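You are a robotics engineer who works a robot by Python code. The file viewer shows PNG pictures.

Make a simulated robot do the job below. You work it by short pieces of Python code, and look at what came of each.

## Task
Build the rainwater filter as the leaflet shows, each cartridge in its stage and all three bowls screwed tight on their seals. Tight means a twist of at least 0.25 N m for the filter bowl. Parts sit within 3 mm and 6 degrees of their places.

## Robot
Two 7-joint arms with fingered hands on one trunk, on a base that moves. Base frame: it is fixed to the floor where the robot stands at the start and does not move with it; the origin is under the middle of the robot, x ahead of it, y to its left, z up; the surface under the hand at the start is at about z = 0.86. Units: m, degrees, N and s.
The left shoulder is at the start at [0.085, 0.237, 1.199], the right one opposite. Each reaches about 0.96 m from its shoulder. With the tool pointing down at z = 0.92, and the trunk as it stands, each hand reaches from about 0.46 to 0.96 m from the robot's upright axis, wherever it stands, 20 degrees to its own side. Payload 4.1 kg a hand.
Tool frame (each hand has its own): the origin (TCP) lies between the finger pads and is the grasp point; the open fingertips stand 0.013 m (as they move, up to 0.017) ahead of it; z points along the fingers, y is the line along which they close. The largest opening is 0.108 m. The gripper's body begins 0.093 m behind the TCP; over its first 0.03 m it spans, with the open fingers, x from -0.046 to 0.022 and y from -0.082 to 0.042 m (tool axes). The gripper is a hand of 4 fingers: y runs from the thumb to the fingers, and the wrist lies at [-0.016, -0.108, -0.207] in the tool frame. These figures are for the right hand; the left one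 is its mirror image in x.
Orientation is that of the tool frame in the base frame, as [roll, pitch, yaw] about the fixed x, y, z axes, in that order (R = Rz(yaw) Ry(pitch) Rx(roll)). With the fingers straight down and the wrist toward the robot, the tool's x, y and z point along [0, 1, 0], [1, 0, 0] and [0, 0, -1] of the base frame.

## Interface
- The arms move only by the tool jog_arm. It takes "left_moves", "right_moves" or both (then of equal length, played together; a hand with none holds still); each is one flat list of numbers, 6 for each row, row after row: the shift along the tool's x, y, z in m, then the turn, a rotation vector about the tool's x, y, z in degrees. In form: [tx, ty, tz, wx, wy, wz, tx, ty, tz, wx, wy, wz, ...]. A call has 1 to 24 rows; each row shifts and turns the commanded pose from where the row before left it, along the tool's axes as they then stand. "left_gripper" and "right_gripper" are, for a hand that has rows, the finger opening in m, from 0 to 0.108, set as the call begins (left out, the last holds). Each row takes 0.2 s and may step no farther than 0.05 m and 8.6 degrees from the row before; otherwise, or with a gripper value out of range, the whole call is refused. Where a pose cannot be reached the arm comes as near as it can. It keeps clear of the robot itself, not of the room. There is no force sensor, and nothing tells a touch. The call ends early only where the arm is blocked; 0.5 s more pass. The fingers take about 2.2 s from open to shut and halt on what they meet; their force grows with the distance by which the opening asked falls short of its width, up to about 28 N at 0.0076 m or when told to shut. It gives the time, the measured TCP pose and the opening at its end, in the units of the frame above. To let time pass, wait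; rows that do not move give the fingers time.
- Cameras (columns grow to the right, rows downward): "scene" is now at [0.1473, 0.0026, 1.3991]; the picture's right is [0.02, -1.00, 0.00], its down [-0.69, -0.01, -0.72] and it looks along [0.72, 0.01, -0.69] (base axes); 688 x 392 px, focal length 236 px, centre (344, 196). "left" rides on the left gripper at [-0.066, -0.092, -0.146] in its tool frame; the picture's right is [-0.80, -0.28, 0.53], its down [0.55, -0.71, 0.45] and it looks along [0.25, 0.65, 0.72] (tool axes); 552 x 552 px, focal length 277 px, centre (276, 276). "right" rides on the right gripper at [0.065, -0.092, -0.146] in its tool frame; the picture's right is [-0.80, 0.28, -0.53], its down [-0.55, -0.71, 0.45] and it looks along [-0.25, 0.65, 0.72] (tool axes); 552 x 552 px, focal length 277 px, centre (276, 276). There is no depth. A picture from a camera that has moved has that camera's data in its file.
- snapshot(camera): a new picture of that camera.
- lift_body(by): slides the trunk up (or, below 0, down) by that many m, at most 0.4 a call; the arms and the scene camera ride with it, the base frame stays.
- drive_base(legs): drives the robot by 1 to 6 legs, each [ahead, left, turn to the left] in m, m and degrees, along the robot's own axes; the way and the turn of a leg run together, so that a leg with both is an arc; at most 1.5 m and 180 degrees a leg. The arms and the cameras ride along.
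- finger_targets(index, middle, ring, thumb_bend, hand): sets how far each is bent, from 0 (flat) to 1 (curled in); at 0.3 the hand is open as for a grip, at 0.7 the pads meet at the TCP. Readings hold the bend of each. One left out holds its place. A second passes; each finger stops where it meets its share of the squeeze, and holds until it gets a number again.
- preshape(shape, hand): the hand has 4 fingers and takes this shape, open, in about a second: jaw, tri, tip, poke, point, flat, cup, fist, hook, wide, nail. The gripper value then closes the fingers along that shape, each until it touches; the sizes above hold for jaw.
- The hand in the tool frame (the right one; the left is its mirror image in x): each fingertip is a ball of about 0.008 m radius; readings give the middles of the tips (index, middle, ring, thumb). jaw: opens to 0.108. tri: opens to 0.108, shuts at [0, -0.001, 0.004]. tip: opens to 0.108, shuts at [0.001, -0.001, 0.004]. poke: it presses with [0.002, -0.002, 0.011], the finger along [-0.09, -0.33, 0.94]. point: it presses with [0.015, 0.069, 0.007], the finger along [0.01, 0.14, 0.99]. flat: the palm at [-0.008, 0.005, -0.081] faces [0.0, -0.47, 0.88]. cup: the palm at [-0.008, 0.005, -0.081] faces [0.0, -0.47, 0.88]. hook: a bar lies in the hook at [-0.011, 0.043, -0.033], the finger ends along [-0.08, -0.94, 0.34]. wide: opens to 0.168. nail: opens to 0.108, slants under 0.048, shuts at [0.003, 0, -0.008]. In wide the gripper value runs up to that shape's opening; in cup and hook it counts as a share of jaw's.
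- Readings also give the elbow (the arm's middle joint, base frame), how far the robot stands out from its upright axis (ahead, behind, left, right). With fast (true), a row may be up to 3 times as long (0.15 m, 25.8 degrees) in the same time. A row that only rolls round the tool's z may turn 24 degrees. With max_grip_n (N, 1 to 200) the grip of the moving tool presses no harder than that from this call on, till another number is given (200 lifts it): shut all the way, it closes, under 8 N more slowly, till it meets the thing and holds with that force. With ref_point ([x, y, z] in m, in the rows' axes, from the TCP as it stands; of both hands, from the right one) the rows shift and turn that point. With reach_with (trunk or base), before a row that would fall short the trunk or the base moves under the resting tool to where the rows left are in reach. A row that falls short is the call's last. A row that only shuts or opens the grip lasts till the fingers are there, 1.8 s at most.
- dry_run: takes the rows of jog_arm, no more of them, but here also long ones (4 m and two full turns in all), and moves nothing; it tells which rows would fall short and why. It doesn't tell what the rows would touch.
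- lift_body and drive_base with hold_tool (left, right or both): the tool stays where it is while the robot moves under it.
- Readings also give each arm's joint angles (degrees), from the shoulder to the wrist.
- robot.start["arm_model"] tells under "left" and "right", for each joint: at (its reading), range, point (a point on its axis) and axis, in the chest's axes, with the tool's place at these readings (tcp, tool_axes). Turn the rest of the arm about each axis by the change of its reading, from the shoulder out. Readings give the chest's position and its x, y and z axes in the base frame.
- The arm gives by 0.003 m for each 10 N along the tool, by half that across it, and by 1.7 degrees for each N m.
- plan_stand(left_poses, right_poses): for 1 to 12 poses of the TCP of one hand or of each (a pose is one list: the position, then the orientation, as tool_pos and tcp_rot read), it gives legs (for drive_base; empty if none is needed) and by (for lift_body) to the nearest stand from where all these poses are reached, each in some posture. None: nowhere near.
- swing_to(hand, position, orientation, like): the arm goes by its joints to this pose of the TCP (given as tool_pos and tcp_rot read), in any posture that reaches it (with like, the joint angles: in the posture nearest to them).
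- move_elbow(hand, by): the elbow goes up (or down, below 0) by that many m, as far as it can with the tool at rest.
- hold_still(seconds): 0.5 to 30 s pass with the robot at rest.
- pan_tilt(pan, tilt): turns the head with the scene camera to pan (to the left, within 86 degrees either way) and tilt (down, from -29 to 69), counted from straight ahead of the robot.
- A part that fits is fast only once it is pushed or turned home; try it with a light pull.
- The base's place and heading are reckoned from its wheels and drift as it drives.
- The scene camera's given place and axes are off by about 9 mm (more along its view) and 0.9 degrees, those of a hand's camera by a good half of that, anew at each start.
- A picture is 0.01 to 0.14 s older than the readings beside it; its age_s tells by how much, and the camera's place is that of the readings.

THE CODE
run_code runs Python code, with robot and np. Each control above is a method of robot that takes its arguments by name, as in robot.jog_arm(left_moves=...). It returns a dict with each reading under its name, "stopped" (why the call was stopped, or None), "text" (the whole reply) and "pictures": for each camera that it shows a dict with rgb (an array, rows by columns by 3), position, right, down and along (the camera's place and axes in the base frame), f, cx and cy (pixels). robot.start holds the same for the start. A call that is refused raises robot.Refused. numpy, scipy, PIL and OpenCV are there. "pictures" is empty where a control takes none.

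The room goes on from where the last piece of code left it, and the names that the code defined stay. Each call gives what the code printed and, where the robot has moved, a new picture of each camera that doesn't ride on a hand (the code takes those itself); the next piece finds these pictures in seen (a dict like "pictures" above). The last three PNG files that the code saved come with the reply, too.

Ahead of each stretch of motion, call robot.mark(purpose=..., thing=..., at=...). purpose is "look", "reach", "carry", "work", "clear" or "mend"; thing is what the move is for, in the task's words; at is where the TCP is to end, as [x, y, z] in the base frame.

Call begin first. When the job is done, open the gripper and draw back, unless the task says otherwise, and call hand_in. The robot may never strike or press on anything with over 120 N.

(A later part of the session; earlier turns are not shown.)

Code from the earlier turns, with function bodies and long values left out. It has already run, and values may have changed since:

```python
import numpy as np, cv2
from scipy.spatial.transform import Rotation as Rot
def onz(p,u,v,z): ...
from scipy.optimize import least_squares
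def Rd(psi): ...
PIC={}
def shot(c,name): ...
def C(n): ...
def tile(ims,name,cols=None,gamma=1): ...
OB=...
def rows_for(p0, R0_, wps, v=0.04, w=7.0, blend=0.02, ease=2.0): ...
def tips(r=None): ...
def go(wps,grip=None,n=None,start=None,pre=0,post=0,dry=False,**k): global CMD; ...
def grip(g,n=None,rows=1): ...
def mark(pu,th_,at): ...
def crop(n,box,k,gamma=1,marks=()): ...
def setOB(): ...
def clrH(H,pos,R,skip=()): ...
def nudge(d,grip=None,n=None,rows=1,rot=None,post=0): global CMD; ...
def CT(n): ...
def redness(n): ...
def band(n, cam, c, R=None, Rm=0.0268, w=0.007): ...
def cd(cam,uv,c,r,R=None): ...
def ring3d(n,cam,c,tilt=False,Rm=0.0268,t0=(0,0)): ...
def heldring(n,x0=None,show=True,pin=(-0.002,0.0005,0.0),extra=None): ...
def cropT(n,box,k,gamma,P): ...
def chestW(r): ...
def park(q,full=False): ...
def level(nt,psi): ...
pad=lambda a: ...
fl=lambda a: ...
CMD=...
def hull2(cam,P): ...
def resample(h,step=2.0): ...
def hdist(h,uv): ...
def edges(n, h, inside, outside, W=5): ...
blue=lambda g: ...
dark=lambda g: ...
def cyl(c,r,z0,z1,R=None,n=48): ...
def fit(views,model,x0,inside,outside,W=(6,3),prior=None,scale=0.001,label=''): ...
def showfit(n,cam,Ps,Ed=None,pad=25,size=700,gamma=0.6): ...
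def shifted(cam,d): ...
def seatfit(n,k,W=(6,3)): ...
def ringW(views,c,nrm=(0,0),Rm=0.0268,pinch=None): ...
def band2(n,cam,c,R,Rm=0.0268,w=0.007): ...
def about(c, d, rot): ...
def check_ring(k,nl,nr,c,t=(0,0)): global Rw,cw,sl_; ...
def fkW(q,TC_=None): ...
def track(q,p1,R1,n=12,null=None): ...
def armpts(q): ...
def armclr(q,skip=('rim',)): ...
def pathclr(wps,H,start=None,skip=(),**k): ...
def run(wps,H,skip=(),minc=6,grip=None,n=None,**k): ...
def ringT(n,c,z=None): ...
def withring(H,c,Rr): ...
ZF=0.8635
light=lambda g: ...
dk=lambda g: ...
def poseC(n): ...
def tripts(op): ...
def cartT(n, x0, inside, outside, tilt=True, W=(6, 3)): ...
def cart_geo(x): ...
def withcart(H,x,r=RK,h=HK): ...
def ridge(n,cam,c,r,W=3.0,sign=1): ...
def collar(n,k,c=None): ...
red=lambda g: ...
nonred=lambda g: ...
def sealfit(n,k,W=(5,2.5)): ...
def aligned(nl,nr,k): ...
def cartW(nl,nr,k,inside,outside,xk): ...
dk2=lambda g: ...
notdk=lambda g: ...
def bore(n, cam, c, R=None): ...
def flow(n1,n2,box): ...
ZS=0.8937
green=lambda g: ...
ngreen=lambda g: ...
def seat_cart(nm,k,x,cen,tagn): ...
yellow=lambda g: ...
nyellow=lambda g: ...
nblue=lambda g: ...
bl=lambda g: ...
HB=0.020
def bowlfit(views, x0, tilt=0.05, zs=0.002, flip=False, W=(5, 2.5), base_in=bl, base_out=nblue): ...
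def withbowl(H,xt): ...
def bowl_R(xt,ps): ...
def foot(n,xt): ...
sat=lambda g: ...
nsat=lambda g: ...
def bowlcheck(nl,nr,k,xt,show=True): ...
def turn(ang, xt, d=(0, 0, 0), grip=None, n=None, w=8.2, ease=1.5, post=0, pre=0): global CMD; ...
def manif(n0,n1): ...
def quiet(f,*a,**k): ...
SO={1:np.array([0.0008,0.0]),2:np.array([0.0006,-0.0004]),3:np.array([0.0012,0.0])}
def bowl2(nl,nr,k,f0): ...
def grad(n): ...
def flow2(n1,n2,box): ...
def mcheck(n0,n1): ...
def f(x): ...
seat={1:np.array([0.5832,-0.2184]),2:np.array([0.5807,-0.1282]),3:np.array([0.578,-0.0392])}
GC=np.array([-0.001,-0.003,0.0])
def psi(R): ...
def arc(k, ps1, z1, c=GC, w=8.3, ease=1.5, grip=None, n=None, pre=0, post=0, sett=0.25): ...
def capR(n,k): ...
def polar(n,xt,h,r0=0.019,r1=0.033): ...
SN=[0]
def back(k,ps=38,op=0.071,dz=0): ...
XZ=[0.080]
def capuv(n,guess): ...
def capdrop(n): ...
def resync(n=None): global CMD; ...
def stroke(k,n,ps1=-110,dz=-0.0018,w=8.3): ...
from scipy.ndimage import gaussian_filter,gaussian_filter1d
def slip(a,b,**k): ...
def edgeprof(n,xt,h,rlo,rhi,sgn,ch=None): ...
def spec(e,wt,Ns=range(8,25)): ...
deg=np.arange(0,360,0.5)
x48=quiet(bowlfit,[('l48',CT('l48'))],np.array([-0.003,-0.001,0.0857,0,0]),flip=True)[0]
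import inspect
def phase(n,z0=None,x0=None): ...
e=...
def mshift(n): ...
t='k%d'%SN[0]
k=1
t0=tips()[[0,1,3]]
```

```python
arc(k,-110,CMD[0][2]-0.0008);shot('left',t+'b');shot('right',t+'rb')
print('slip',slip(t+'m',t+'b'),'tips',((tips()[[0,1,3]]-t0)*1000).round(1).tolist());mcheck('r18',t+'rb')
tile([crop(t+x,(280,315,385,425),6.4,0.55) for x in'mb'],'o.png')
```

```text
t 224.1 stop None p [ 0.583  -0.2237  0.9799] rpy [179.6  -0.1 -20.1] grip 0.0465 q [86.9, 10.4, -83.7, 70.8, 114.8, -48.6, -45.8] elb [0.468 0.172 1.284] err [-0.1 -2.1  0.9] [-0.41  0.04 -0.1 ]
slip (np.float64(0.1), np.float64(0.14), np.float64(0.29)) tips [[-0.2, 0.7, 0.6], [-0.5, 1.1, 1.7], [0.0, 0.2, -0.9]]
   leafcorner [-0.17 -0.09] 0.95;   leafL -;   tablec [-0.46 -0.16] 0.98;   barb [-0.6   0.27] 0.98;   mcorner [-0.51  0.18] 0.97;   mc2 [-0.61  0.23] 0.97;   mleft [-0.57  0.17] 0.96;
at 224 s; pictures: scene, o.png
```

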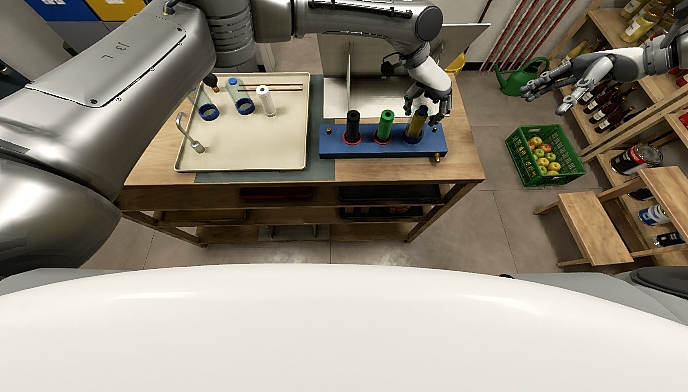

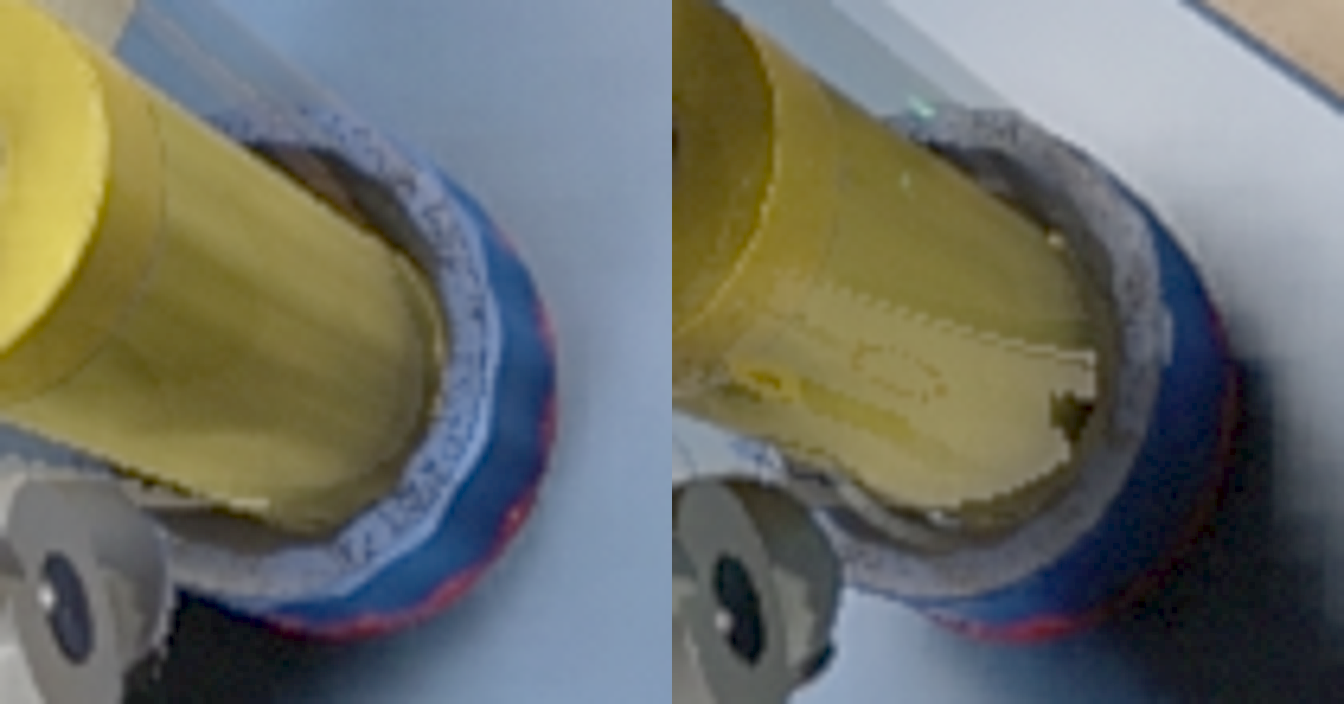

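```python
t=back(1,ps=35);print(capdrop(t+'rc'))
tile([crop(t+'c',(230,270,390,430),4.4,0.7),crop(t+'rc',(70,240,210,380),5,0.55)],'o.png')
```

```text
t 230.1 stop None p [ 0.5851 -0.2162  0.9805] rpy [-179.8    0.   125. ] grip 0.0718 q [92.8, -4.5, -94.4, 76.2, 64.9, -94.7, 137.1] elb [0.439 0.067 1.286] err [ 0.  -0.3  1.5] [-0.11  0.16 -0.  ]
in tool [-0.0022 -0.0045  0.0789] foot [ 0.5821 -0.2201  0.9012] by reading 0.9016122252882839
k12rc cap says foot z 0.8989 dx 0.6 22
10.61
at 230 s; pictures: scene, o.png
```

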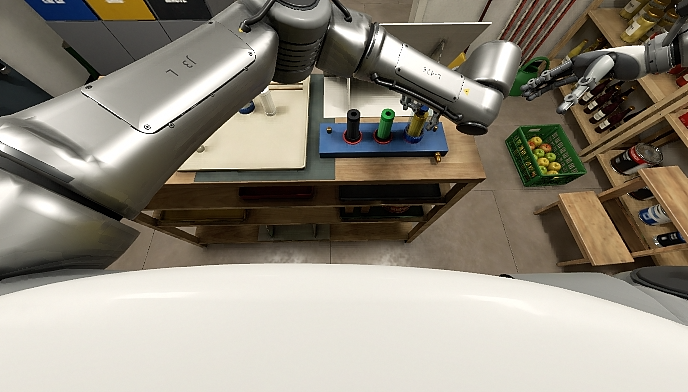

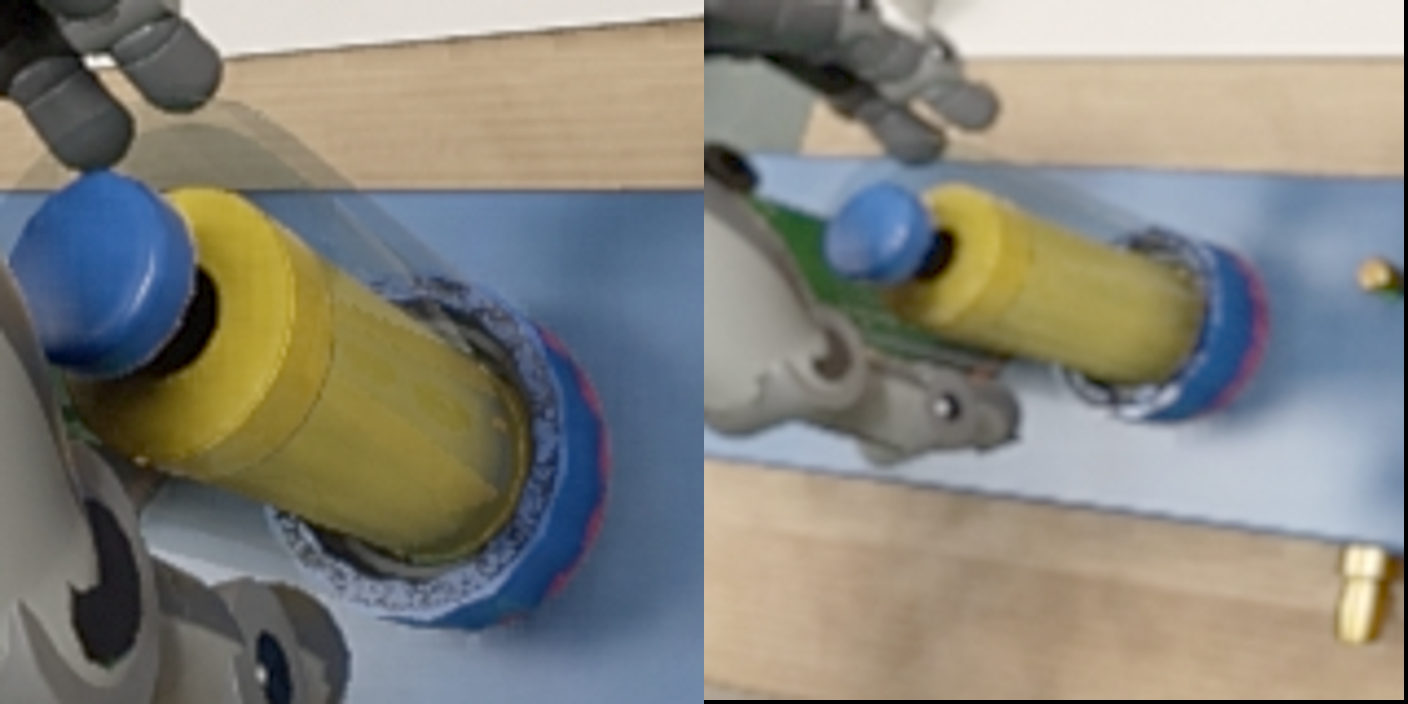

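```python
def half1(k,n=10,to=-37,dz=-0.0008):
    global t,t0
    SN[0]+=1;t='k%d'%SN[0]
    shot('left',t+'0');resync(t+'0');grip(0.0,n=n)
    shot('left',t+'a');shot('right',t+'ra');t0=tips()[[0,1,3]]
    arc(k,to,CMD[0][2]+dz);shot('left',t+'m');shot('right',t+'rm')
    print('slip',slip(t+'a',t+'m'),'tips',((tips()[[0,1,3]]-t0)*1000).round(1).tolist());mcheck('r18',t+'rm')
    tile([crop(t+x,(280,315,385,425),6.4,0.55) for x in'am'],'o.png')
def half2(k,to=-110,dz=-0.0008):
    arc(k,to,CMD[0][2]+dz);shot('left',t+'b');shot('right',t+'rb')
    print('slip',slip(t+'m',t+'b'),'tips',((tips()[[0,1,3]]-t0)*1000).round(1).tolist());mcheck('r18',t+'rb')
    tile([crop(t+x,(280,315,385,425),6.4,0.55) for x in'mb'],'o.png')
half1(1)
```

```text
t 231.8 stop None p [ 0.5847 -0.2162  0.9806] rpy [-179.8   -0.1  125. ] grip 0.0484 q [92.8, -4.6, -94.4, 76.2, 64.9, -94.8, 137.1] elb [0.439 0.067 1.286] err [-0.1 -0.3  0.3] [0.08 0.06 0.  ]
[[-0.0103  0.0284  0.0037]
 [ 0.0092  0.0281  0.0044]
 [ 0.027  -0.0086 -0.0613]
 [ 0.0038 -0.0371  0.0028]] [0.54, 0.55, 0.97, 0.51]
t 234.5 stop None p [ 0.5881 -0.2148  0.9796] rpy [179.8  -0.4  53.6] grip 0.0459 q [93.3, 13.4, -103.8, 94.5, 44.4, -49.3, 89.3] elb [0.471 0.183 1.321] err [1.9 4.6 0.1] [ 0.2 -0.4  0.6]
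slip (np.float64(-10.0), np.float64(0.2), np.float64(0.22)) tips [[2.1, 1.5, 2.4], [1.1, -2.0, 0.3], [-1.0, 2.4, -0.7]]
   leafcorner [-0.02  0.18] 0.99;   leafL -;   tablec [0.11 0.22] 1.0;   barb [0.04 0.55] 0.96;   mcorner [0.07 0.73] 0.94;   mc2 [0.01 0.52] 0.97;   mleft [-0.26  0.36] 0.95;
at 235 s; pictures: scene, o.png
```

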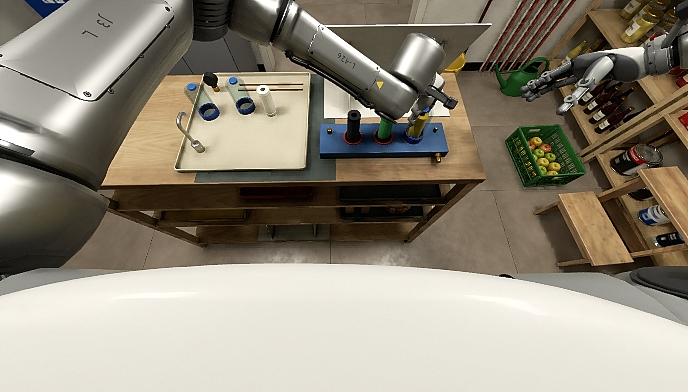

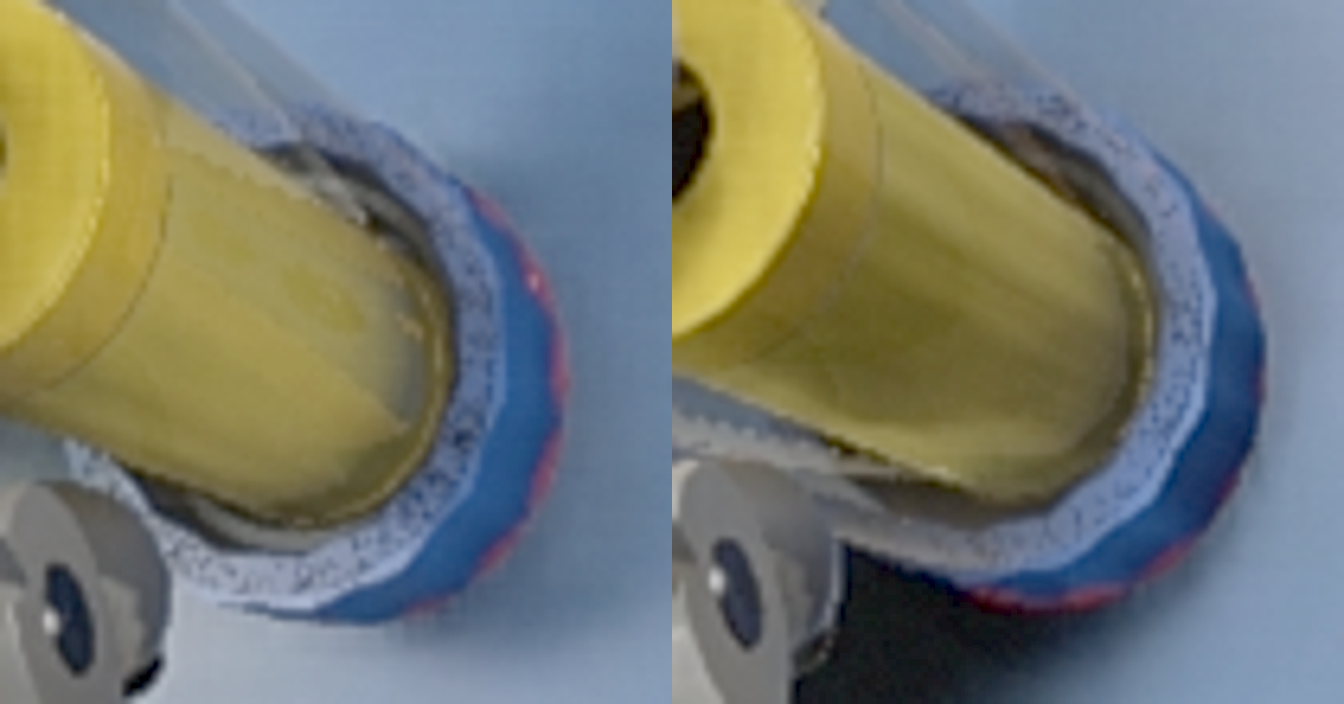

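```python
print(CMD[0],psi(CMD[1]))
arc(1,-55,CMD[0][2],grip=0.0,n=18,pre=2,w=5);shot('left',t+'b');shot('right',t+'rb')
print('slip',slip(t+'m',t+'b'),'tips',((tips()[[0,1,3]]-t0)*1000).round(1).tolist());mcheck('r18',t+'rb')
tile([crop(t+x,(280,315,385,425),6.4,0.55) for x in'mb'],'o.png')
```

```text
[ 0.5862 -0.2194  0.9795] -37.00000000000001
t 236.6 stop None p [ 0.592  -0.2145  0.9782] rpy [179.6  -0.5  35.8] grip 0.0428 q [95.4, 15.7, -106.8, 93.2, 48.3, -33.6, 72.6] elb [0.474 0.187 1.336] err [ 6.3  5.8 -1.3] [-0.04 -0.64  0.8 ]
slip (np.float64(-9.4), np.float64(0.22), np.float64(0.14)) tips [[2.6, 1.5, 0.7], [1.2, -6.7, -1.4], [-0.3, 4.1, -0.5]]
   leafcorner [-0.05  0.18] 0.99;   leafL -;   tablec [0.   0.09] 1.0;   barb [-0.57  3.73] 0.9;   mcorner [0.38 3.46] 0.95;   mc2 [-0.41  3.77] 0.92;   mleft [-0.78  0.41] 0.9;
at 237 s; pictures: scene, o.png
```

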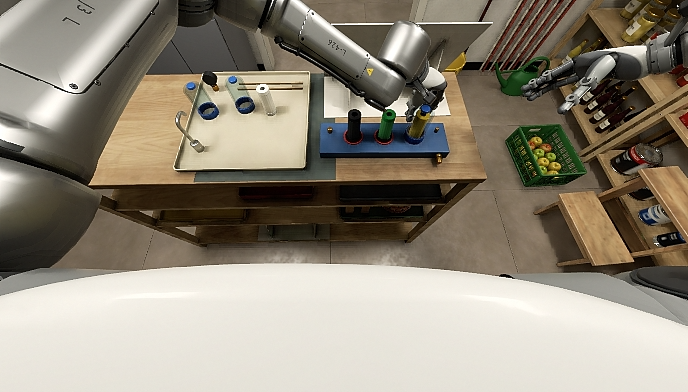

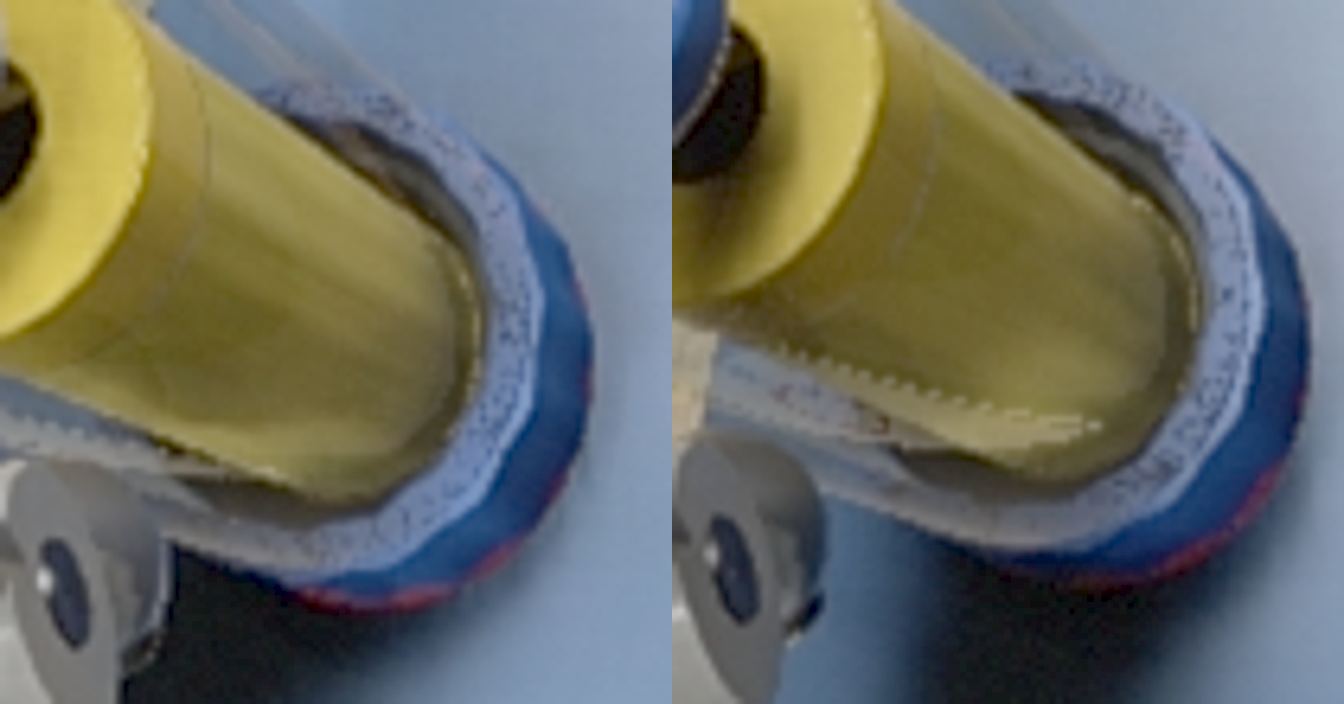

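```python
for k_,v in OB.items(): print(k_,np.array(v).shape,np.array(v).min(0).round(3),np.array(v).max(0).round(3))
print(GC,SO,seat)
tile([crop('r18',(0,220,280,400),3.6,0.7),crop(t+'rb',(0,220,280,400),3.6,0.7)],'o.png')
```

```text
white (4,) 0.018 0.962
bowlB (4,) 0.028 0.976
bowlC (4,) 0.028 0.976
tapb (4,) 0.012 0.903
tap0 (4,) 0.005 0.99
tap1 (4,) 0.005 0.99
tap2 (4,) 0.005 0.99
tap3 (4,) 0.005 0.99
tap4 (4,) 0.005 0.99
tap5 (4,) 0.005 0.99
gauge (4,) 0.024 0.94
rimN0 (4,) 0.003 0.882
rimR0 (4,) 0.003 0.882
rimN1 (4,) 0.003 0.882
rimR1 (4,) 0.003 0.882
rimN2 (4,) 0.003 0.882
rimR2 (4,) 0.003 0.882
rimN3 (4,) 0.003 0.882
rimR3 (4,) 0.003 0.882
rimN4 (4,) 0.003 0.882
rimR4 (4,) 0.003 0.882
rimN5 (4,) 0.003 0.882
rimR5 (4,) 0.003 0.882
rimN6 (4,) 0.003 0.882
rimR6 (4,) 0.003 0.882
rimN7 (4,) 0.003 0.882
rimR7 (4,) 0.003 0.882
rimN8 (4,) 0.003 0.882
rimR8 (4,) 0.003 0.882
rimN9 (4,) 0.003 0.882
rimR9 (4,) 0.003 0.882
rimN10 (4,) 0.003 0.882
rimR10 (4,) 0.003 0.882
rimN11 (4,) 0.003 0.882
rimR11 (4,) 0.003 0.882
rimN12 (4,) 0.003 0.882
rimR12 (4,) 0.003 0.882
rimN13 (4,) 0.003 0.882
rimR13 (4,) 0.003 0.882
rimN14 (4,) 0.003 0.882
rimR14 (4,) 0.003 0.882
rimN15 (4,) 0.003 0.882
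rimR15 (4,) 0.003 0.882
rimN16 (4,) 0.003 0.882
rimR16 (4,) 0.003 0.882
rimN17 (4,) 0.003 0.882
rimR17 (4,) 0.003 0.882
rimN18 (4,) 0.003 0.882
rimR18 (4,) 0.003 0.882
rimN19 (4,) 0.003 0.882
rimR19 (4,) 0.003 0.882
rimN20 (4,) 0.003 0.882
rimR20 (4,) 0.003 0.882
rimN21 (4,) 0.003 0.882
rimR21 (4,) 0.003 0.882
rimN22 (4,) 0.003 0.882
rimR22 (4,) 0.003 0.882
rimN23 (4,) 0.003 0.882
rimR23 (4,) 0.003 0.882
rimN24 (4,) 0.003 0.882
rimR24 (4,) 0.003 0.882
rimN25 (4,) 0.003 0.882
rimR25 (4,) 0.003 0.882
rimN26 (4,) 0.003 0.882
rimR26 (4,) 0.003 0.882
rimN27 (4,) 0.003 0.882
rimR27 (4,) 0.003 0.882
rimN28 (4,) 0.003 0.882
rimR28 (4,) 0.003 0.882
rimN29 (4,) 0.003 0.882
rimR29 (4,) 0.003 0.882
rimN30 (4,) 0.003 0.882
rimR30 (4,) 0.003 0.882
rimN31 (4,) 0.003 0.882
rimR31 (4,) 0.003 0.882
rimN32 (4,) 0.003 0.882
rimR32 (4,) 0.003 0.882
rimN33 (4,) 0.003 0.882
rimR33 (4,) 0.003 0.882
rimN34 (4,) 0.003 0.882
rimR34 (4,) 0.003 0.882
rimN35 (4,) 0.003 0.882
rimR35 (4,) 0.003 0.882
rimN36 (4,) 0.003 0.882
rimR36 (4,) 0.003 0.882
rimN37 (4,) 0.003 0.882
rimR37 (4,) 0.003 0.882
rimN38 (4,) 0.003 0.882
rimR38 (4,) 0.003 0.882
rimN39 (4,) 0.003 0.882
rimR39 (4,) 0.003 0.882
rimN40 (4,) 0.003 0.882
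rimR40 (4,) 0.003 0.882
rimN41 (4,) 0.003 0.882
rimR41 (4,) 0.003 0.882
rimN42 (4,) 0.003 0.882
rimR42 (4,) 0.003 0.882
rimN43 (4,) 0.003 0.882
rimR43 (4,) 0.003 0.882
rimN44 (4,) 0.003 0.882
rimR44 (4,) 0.003 0.882
rimN45 (4,) 0.003 0.882
rimR45 (4,) 0.003 0.882
rimN46 (4,) 0.003 0.882
rimR46 (4,) 0.003 0.882
rimN47 (4,) 0.003 0.882
rimR47 (4,) 0.003 0.882
rimN48 (4,) 0.003 0.882
rimR48 (4,) 0.003 0.882
rimN49 (4,) 0.003 0.882
rimR49 (4,) 0.003 0.882
rimN50 (4,) 0.003 0.882
rimR50 (4,) 0.003 0.882
rimN51 (4,) 0.003 0.882
rimR51 (4,) 0.003 0.882
rimN52 (4,) 0.003 0.882
rimR52 (4,) 0.003 0.882
rimN53 (4,) 0.003 0.882
rimR53 (4,) 0.003 0.882
rimN54 (4,) 0.003 0.882
rimR54 (4,) 0.003 0.882
rimN55 (4,) 0.003 0.882
rimR55 (4,) 0.003 0.882
rimN56 (4,) 0.003 0.882
rimR56 (4,) 0.003 0.882
rimN57 (4,) 0.003 0.882
rimR57 (4,) 0.003 0.882
rimN58 (4,) 0.003 0.882
rimR58 (4,) 0.003 0.882
rimN59 (4,) 0.003 0.882
rimR59 (4,) 0.003 0.882
rimN60 (4,) 0.003 0.882
rimR60 (4,) 0.003 0.882
rimN61 (4,) 0.003 0.882
rimR61 (4,) 0.003 0.882
rimN62 (4,) 0.003 0.882
rimR62 (4,) 0.003 0.882
rimN63 (4,) 0.003 0.882
rimR63 (4,) 0.003 0.882
rimN64 (4,) 0.003 0.882
rimR64 (4,) 0.003 0.882
rimN65 (4,) 0.003 0.882
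rimR65 (4,) 0.003 0.882
rimN66 (4,) 0.003 0.882
rimR66 (4,) 0.003 0.882
rimN67 (4,) 0.003 0.882
rimR67 (4,) 0.003 0.882
rimN68 (4,) 0.003 0.882
rimR68 (4,) 0.003 0.882
rimN69 (4,) 0.003 0.882
rimR69 (4,) 0.003 0.882
rimN70 (4,) 0.003 0.882
rimR70 (4,) 0.003 0.882
rimN71 (4,) 0.003 0.882
rimR71 (4,) 0.003 0.882
rimN72 (4,) 0.003 0.882
rimR72 (4,) 0.003 0.882
rimN73 (4,) 0.003 0.882
rimR73 (4,) 0.003 0.882
rimN74 (4,) 0.003 0.882
rimR74 (4,) 0.003 0.882
rimN75 (4,) 0.003 0.882
rimR75 (4,) 0.003 0.882
leaf0 (4,) 0.006 1.132
leaf1 (4,) 0.006 1.132
leaf2 (4,) 0.006 1.132
leaf3 (4,) 0.006 1.131
leaf4 (4,) 0.001 1.131
leaf5 (4,) -0.014 1.131
leaf6 (4,) -0.028 1.131
leaf7 (4,) -0.042 1.131
leaf8 (4,) -0.056 1.13
leaf9 (4,) -0.071 1.13
leaf10 (4,) -0.085 1.13
leaf11 (4,) -0.099 1.13
leaf12 (4,) -0.114 1.13
leaf13 (4,) -0.128 1.129
leaf14 (4,) -0.142 1.129
leaf15 (4,) -0.157 1.129
leaf16 (4,) -0.171 1.129
leaf17 (4,) -0.185 1.128
leaf18 (4,) -0.2 1.128
leaf19 (4,) -0.214 1.128
leaf20 (4,) -0.228 1.128
leaf21 (4,) -0.242 1.128
leaf22 (4,) -0.257 1.127
leaf23 (4,) -0.271 1.127
leaf24 (4,) -0.285 1.127
leaf25 (4,) -0.3 1.127
leaf26 (4,) -0.314 1.126
leaf27 (4,) -0.328 1.126
leaf28 (4,) -0.343 1.126
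leaf29 (4,) -0.357 1.126
leafe0 (4,) 0.006 1.105
leafe1 (4,) 0.006 1.078
leafe2 (4,) 0.006 1.051
leafe3 (4,) 0.006 1.024
leafe4 (4,) 0.006 0.998
leafe5 (4,) 0.006 0.971
leafe6 (4,) 0.006 0.944
leafe7 (4,) 0.006 0.917
leafe8 (4,) 0.006 0.89
leafe9 (4,) 0.006 0.863
c3 (4,) -0.039 0.99
c2 (4,) -0.128 0.99
c1 (4,) -0.218 0.99
[-0.001 -0.003  0.   ] {1: array([0.0008, 0.    ]), 2: array([ 0.0006, -0.0004]), 3: array([0.0012, 0.    ])} {1: array([ 0.5832, -0.2184]), 2: array([ 0.5807, -0.1282]), 3: array([ 0.578 , -0.0392])}
at 237 s; pictures: none, as the robot has not moved
```

```python
print({k_:OB[k_] for k_ in ('white','bowlB','bowlC','gauge')})
OB['A']=(0.579,-0.218,0.028,1.012)
bB=np.array([0.714,0.315]);H=tripts(0.078)
for ps in range(-60,61,15):
    R=Rd(ps);p=np.r_[bB-(R@GC)[:2],ZF+0.086];print(ps,clrH(H,p,R,('bowlB',)))
print([ (n,round(psi(PIC[n]['pose'][1])),PIC[n]['pose'][0].round(3)) for n in PIC if n.startswith('l') and n[1:].isdigit() and int(n[1:])>=40])
tile([crop('r18',(0,220,280,400),3.6,0.7),crop(t+'rb',(0,220,280,400),3.6,0.7)],'o.png')
```

```text
{'white': (np.float64(0.6935100473081335), np.float64(0.23281445352976746), 0.0175, 0.962), 'bowlB': (np.float64(0.7111327387076688), np.float64(0.31687677027719335), 0.0285, 0.976), 'bowlC': (np.float64(0.6822915038389354), np.float64(0.433128806565139), 0.0285, 0.976), 'gauge': (0.788, 0.434, 0.024, 0.94)}
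-60 (26, 'white')
-45 (38, 'white')
-30 (51, 'white')
-15 (61, 'bowlC')
0 (61, 'white')
15 (50, 'white')
30 (39, 'white')
45 (28, 'white')
60 (19, 'white')
[('l40', -25, array([0.768, 0.19 , 0.994])), ('l41', -20, array([ 0.585, -0.127,  1.017])), ('l42', -10, array([0.615, 0.355, 0.993])), ('l43', -10, array([0.617, 0.353, 0.95 ])), ('l44', -10, array([0.615, 0.351, 0.993])), ('l45', -22, array([ 0.582, -0.217,  1.018])), ('l46', 0, array([0.658, 0.153, 1.005])), ('l47', 0, array([0.654, 0.153, 0.95 ])), ('l48', 0, array([0.652, 0.151, 0.997])), ('l49', 3, array([ 0.585, -0.211,  1.088])), ('l50', 22, array([ 0.582, -0.215,  1.008])), ('l51', 22, array([ 0.584, -0.214,  0.998])), ('l52', -25, array([ 0.586, -0.216,  0.996])), ('l53', -108, array([ 0.585, -0.223,  0.994])), ('l54', 38, array([ 0.585, -0.214,  0.99 ]))]
at 237 s; pictures: none, as the robot has not moved
```

```python
H=tripts(0.078);R=Rd(-10)
p0=CMD[0].copy();hv=np.r_[bB-(R@GC)[:2],1.005]
w1=[(p0+[-0.002,0,0.07],CMD[1])]
w2=[(np.array([0.58,-0.12,1.062]),Rd(-45)),(np.array([0.59,0.13,1.062]),Rd(-20)),(hv+[-0.02,-0.03,0.035],R),(hv,R)]
print(pathclr(w1+w2,H,skip=('A','c1'),v=[0.025,0.048,0.048,0.048,0.03]))
rows=rows_for(*CMD,w1+w2,v=[0.025,0.048,0.048,0.048,0.03]);print(len(rows),robot.dry_run(left_moves=fl(rows[:24]))['text'])
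mark('clear','bowl',w1[0][0])
r=grip(0.078);shot('left','l60');shot('right','r60');print(capdrop('r60'));mcheck('r18','r60')
tile([crop('l60',(230,270,390,430),4.4,0.7),crop('r60',(70,240,210,380),5,0.55)],'o.png')
```

```text
rows 18 hand (17, 'bowlB', array([0.717, 0.315, 1.005])) arm (105, 'c2', array([ 0.586, -0.22 ,  0.986])) q [  90.   68. -116.  102.   49.  -28.   74.]
17
18 every row is in reach
left fingertips at the last pose, as now bent (base frame): [[0.507, -0.084, 1.001], [0.51, -0.103, 1.002], [0.533, -0.126, 1.076], [0.566, -0.108, 1.002]]
t 238.4 stop None p [ 0.5855 -0.2186  0.9785] rpy [179.8  -0.1  35. ] grip 0.0762 q [95.4, 15.5, -106.9, 93.3, 48.7, -33.0, 72.2] elb [0.473 0.187 1.335] err [-0.2  1.7 -1. ] [-0.11 -0.2  -0.  ]
[[-0.0099  0.0461  0.0031]
 [ 0.01    0.0456  0.0038]
 [ 0.0271 -0.0077 -0.059 ]
 [ 0.0049 -0.047   0.0029]] [0.42, 0.41, 0.95, 0.42]
14.05
   leafcorner [-0.02 -0.16] 0.99;   leafL -;   tablec [-0.16 -0.2 ] 0.99;   barb [-0.62  2.84] 0.9;   mcorner [0.26 2.82] 0.95;   mc2 [-0.51  2.86] 0.93;   mleft [-0.47 -0.04] 0.92;
at 238 s; pictures: scene, o.png
```

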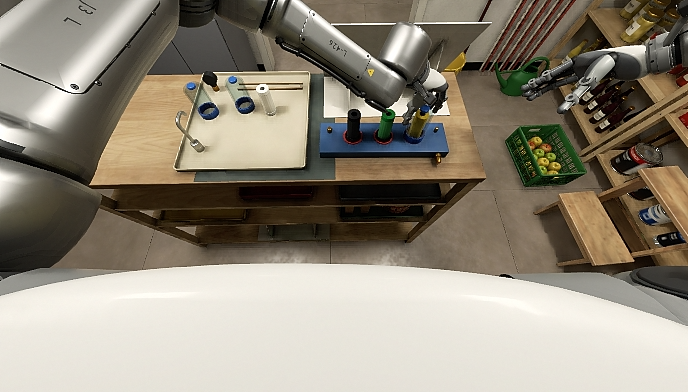

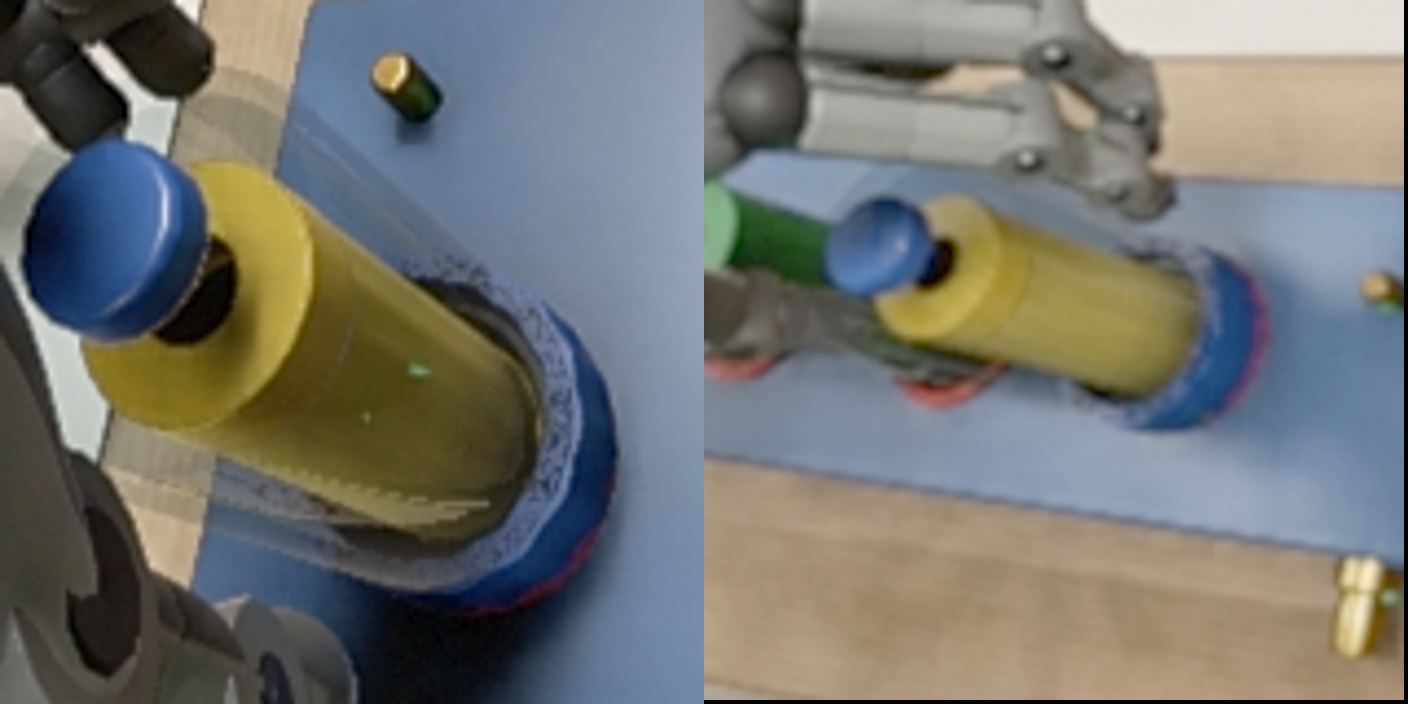

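```python
mark('reach','bowl',np.r_[hv[:2],ZF+0.086])
go(w1+w2,start=CMD,v=[0.025,0.048,0.048,0.048,0.03]);shot('left','l61');shot('right','r61');shot('scene','s61')
xb,ims=bowlfit([('l61',C('l61'))],[*bB,ZF,0,0],tilt=.001,zs=.0003)
tile(ims+[crop('r61',(0,220,280,400),3.6,0.7)],'o.png')
```

```text
t 242.4 stop None p [0.7194 0.3164 1.0041] rpy [179.9   0.2  79.9] grip 0.0761 q [87.5, 67.7, -114.8, 101.5, 47.0, -27.9, 74.8] elb [0.355 0.507 1.378] err [ 2.3  0.9 -0.9] [-0.21 -0.06 -0.1 ]
bowl [0.7148 0.3171 0.8652] [ 0.5 -0. ] [72, 57] 0.23
at 242 s; pictures: scene
```

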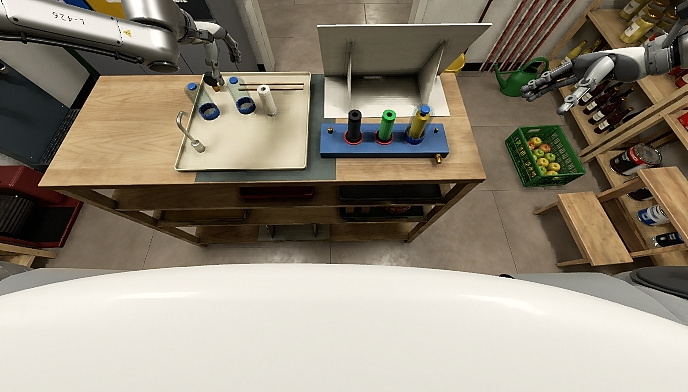

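```python
tile(ims+[crop('l61',(150,200,450,500),2.4,0.7)],'o1.png')
crop('r61',(0,220,280,400),4,0.7).save('o2.png')
```

```text
at 242 s; pictures: o1.png, o2.png
```

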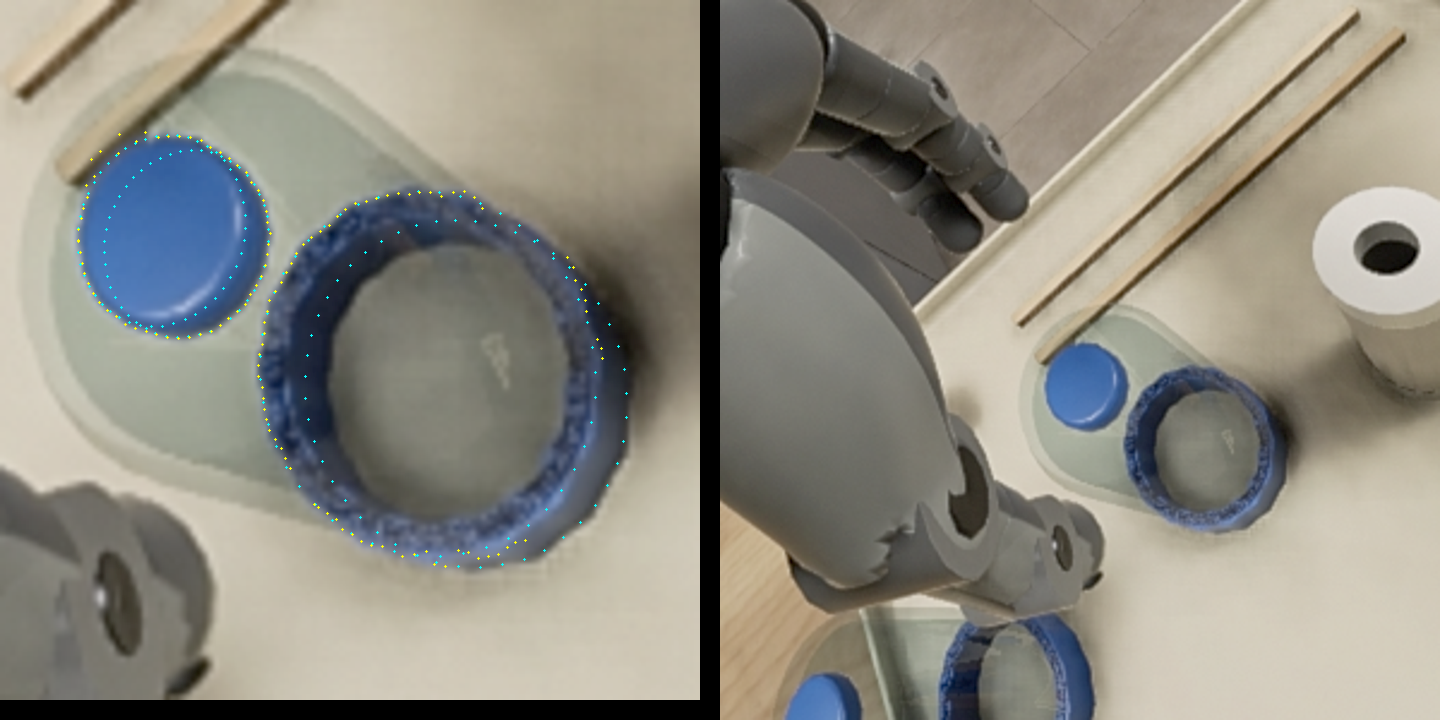

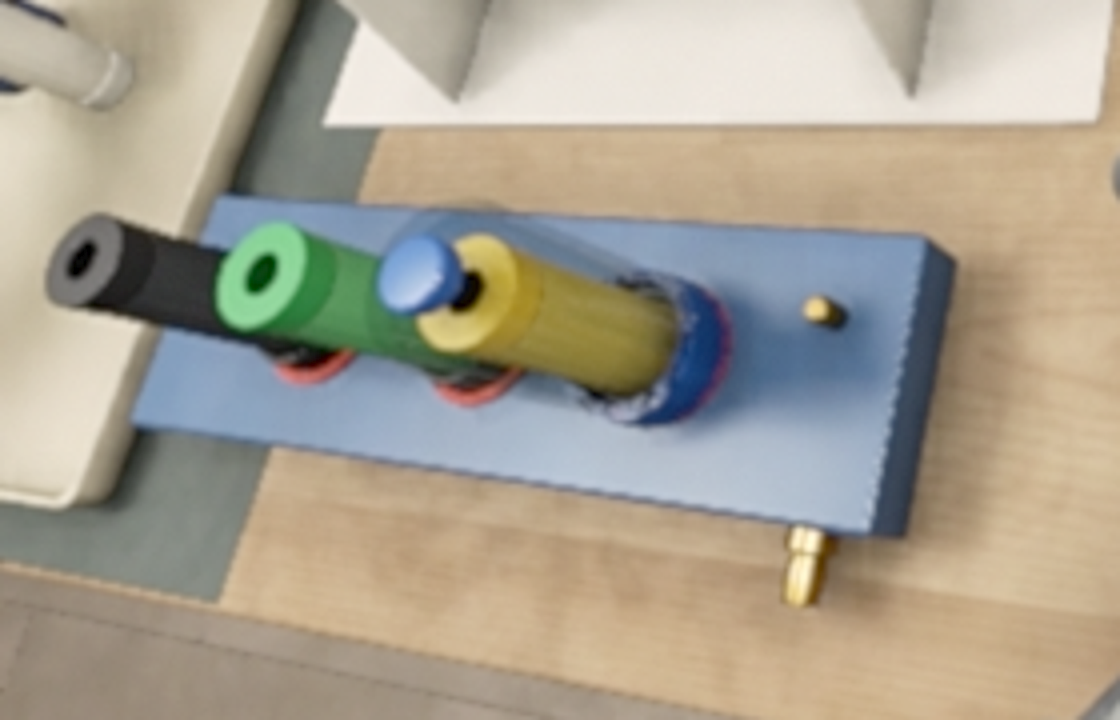

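```python
pc,Rc=poseC('l61');print(pc,CMD[0],Rc.T@(xb[:3]-pc))
R=Rd(-10);tg=np.r_[xb[:2]-(R@GC)[:2],ZF+0.086]-np.r_[0.6*(pc-CMD[0])[:2],0]
run([(tg,R)],tripts(0.078),skip=('bowlB',),v=0.022)
shot('left','l62');xt,ims=bowlfit([('l62',CT('l62'))],[.001,-.001,.086,0,0],flip=True)
tile(ims+[crop('l62',(150,200,450,500),2.3,0.7)],'o1.png')
```

```text
[0.7199 0.317  1.0037] [0.7171 0.3155 1.005 ] [-0.0009 -0.0055  0.1385]
rows 5 hand (64, 'bowlC', array([0.716, 0.317, 0.954])) arm (98, 'bowlC', array([0.716, 0.317, 0.95 ])) q [  81.   65. -113.   98.   41.  -27.   78.]
t 243.9 stop None p [0.7171 0.32   0.95  ] rpy [179.9   0.1  80. ] grip 0.0761 q [78.7, 65.5, -110.7, 97.6, 38.9, -26.9, 78.5] elb [0.359 0.51  1.336] err [0.9 3.3 0.5] [-0.12 -0.08  0.  ]
bowl [-0.0044 -0.0014  0.0835] [0.1 0.5] [87, 68] 0.31
at 244 s; pictures: scene, o1.png
```

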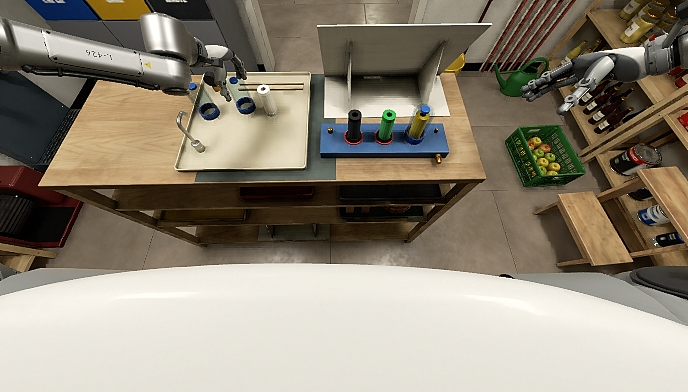

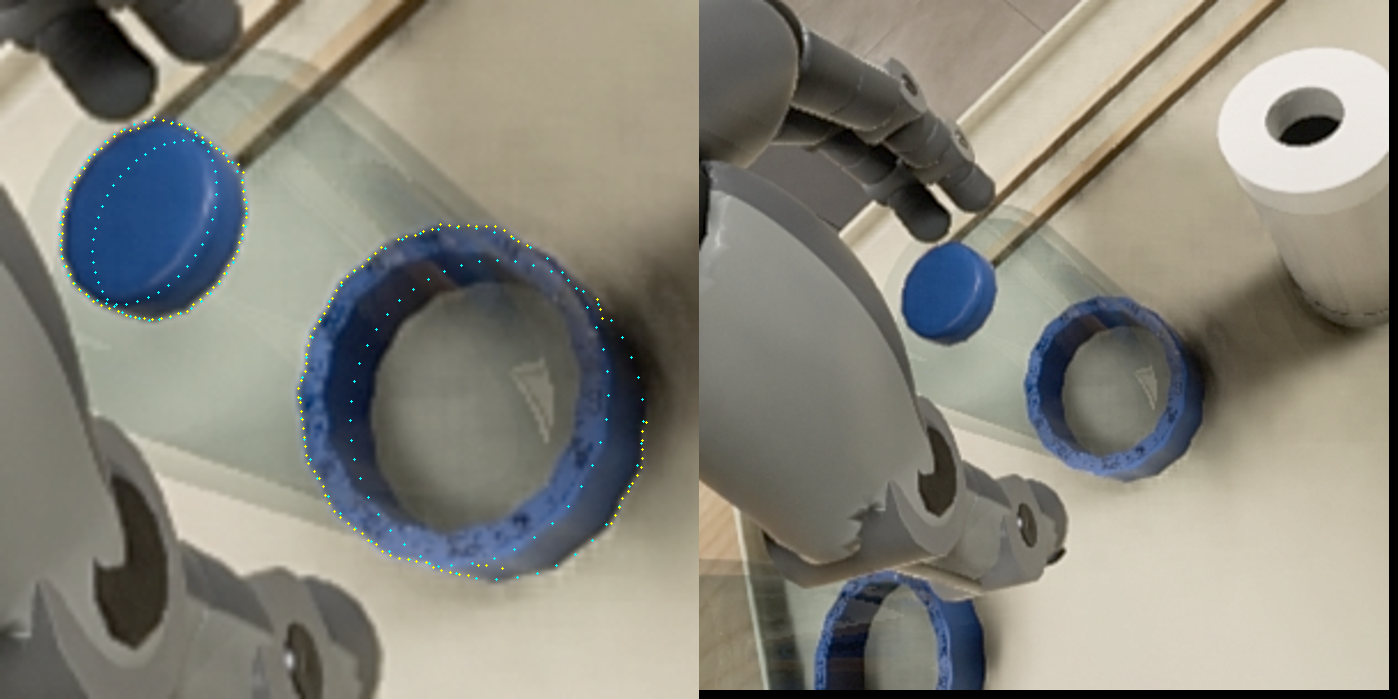

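```python
d=CMD[1]@np.array([-0.005,0.001,0]);nudge(d,grip=0.0,n=12,rows=1,post=7)
shot('left','l63');xt,ims=bowlfit([('l63',CT('l63'))],[.000,-.003,.084,0,0],flip=True);print(tips())
tile(ims+[crop('l63',(150,200,450,500),2.3,0.7)],'o1.png')
# manifold's new place from the observer camera
for nm,b in dict(c_far_left=(45,260,68,280),c_near_left=(24,316,46,336),c_far_right=(218,268,245,292),c_near_right=(208,338,235,358),barb=(190,350,215,375),stub=(194,288,218,308),leaf=(262,238,290,260),leafL=(74,238,100,260),tab=(310,135,335,160),mat=(45,360,70,380)).items():
    try: print(nm,flow2('r18','r61',b))
    except Exception as e: print(nm,'-')
```

```text
t 245.9 stop None p [0.7172 0.3144 0.9498] rpy [179.9   0.1  80. ] grip 0.0479 q [78.7, 65.2, -110.4, 98.0, 38.7, -27.5, 78.9] elb [0.362 0.511 1.334] err [0.8 2.8 0.3] [-0.12 -0.08  0.  ]
moved [ 0.1 -5.6 -0.2] tips [-0.0085  0.0301  0.0039  0.0029 -0.0361  0.0031]
bowl [ 0.0004 -0.0021  0.0839] [0.1 0.5] [73, 58] 0.29
[[-0.0085  0.0301  0.0039]
 [ 0.0105  0.0299  0.0044]
 [ 0.0267 -0.0086 -0.0646]
 [ 0.0029 -0.0361  0.0031]]
c_far_left (array([ 0.08, -0.54]), 0.71)
c_near_left (array([ 0.15, -0.33]), 0.99)
c_far_right (array([0.33, 2.72]), 0.99)
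c_near_right (array([-0.52,  3.11]), 0.97)
barb (array([-0.67,  2.9 ]), 0.97)
stub (array([0.15, 2.94]), 0.96)
leaf (array([ 0.04, -0.09]), 0.99)
leafL (array([-0.01, -0.05]), 1.0)
tab (array([-0.03, -0.01]), 1.0)
mat (array([ 0.01, -0.02]), 0.99)
at 246 s; pictures: scene, o1.png
```

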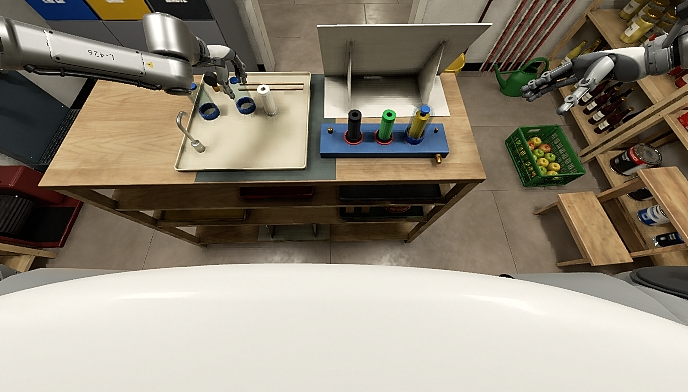

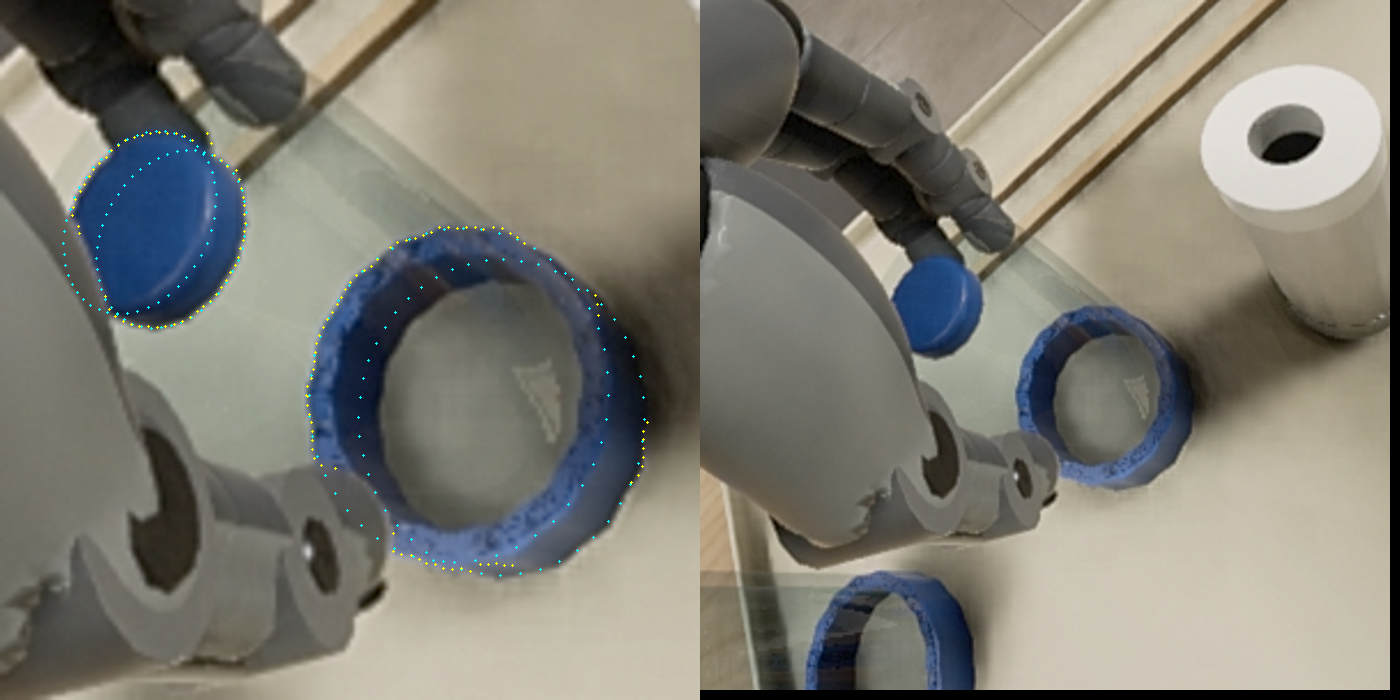

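```python
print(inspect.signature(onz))
MP=dict(c_near_left=((33.5,326.5),(24,316,46,336),ZS),c_far_right=((230.5,276),(218,268,245,292),ZS),c_near_right=((218,350),(208,338,235,358),ZS),barb=((201,360),(190,350,215,375),0.88),stub=((205,295),(194,288,218,308),0.908))
def mpose(n0,n1,verbose=True):
    bg=np.mean([flow2(n0,n1,b)[0] for b in [(262,238,290,260),(310,135,335,160)]],0);A=[];B_=[]
    for nm,(uv,b,z) in MP.items():
        try: f,q=flow2(n0,n1,b)
        except Exception: continue
        if q<0.9: continue
        A.append(np.ravel(onz(C(n0),np.array(uv,float),z))[:2]);B_.append(np.ravel(onz(C(n0),np.array(uv)+f-bg,z))[:2])
    A=np.array(A);B_=np.array(B_);c=np.array([0.58,-0.128])
    f=lambda x,P:(P-c)@Rot.from_euler('z',x[2]).as_matrix()[:2,:2].T+c+x[:2]
    s=least_squares(lambda x:(f(x,A)-B_).ravel()*1000,[0,0,0],x_scale=.001)
    if verbose: print('manifold shift mm',(s.x[:2]*1000).round(2),'turn',np.degrees(s.x[2]).round(2),'res',abs(s.fun).max().round(2),len(A))
    return lambda P:f(s.x,np.array(P,float))
mv=mpose('r18','r61');seat0={k_:v.copy() for k_,v in seat.items()}
seat={k_:mv(v) for k_,v in seat0.items()};print(seat)
OB['A']=(*seat[1],0.028,1.012);OB['c1']=(*seat[1],0.0175,0.99);OB['c2']=(*seat[2],0.0175,0.99);OB['c3']=(*seat[3],0.0175,0.99)
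OB.pop('bowlB');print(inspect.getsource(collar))
```

```text
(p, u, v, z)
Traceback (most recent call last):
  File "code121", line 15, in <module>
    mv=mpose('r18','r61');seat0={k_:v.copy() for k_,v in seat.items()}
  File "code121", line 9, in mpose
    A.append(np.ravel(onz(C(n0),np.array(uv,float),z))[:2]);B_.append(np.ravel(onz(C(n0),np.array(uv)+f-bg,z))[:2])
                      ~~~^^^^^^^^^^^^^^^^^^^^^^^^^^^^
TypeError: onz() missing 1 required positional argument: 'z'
at 246 s; pictures: none, as the robot has not moved
```

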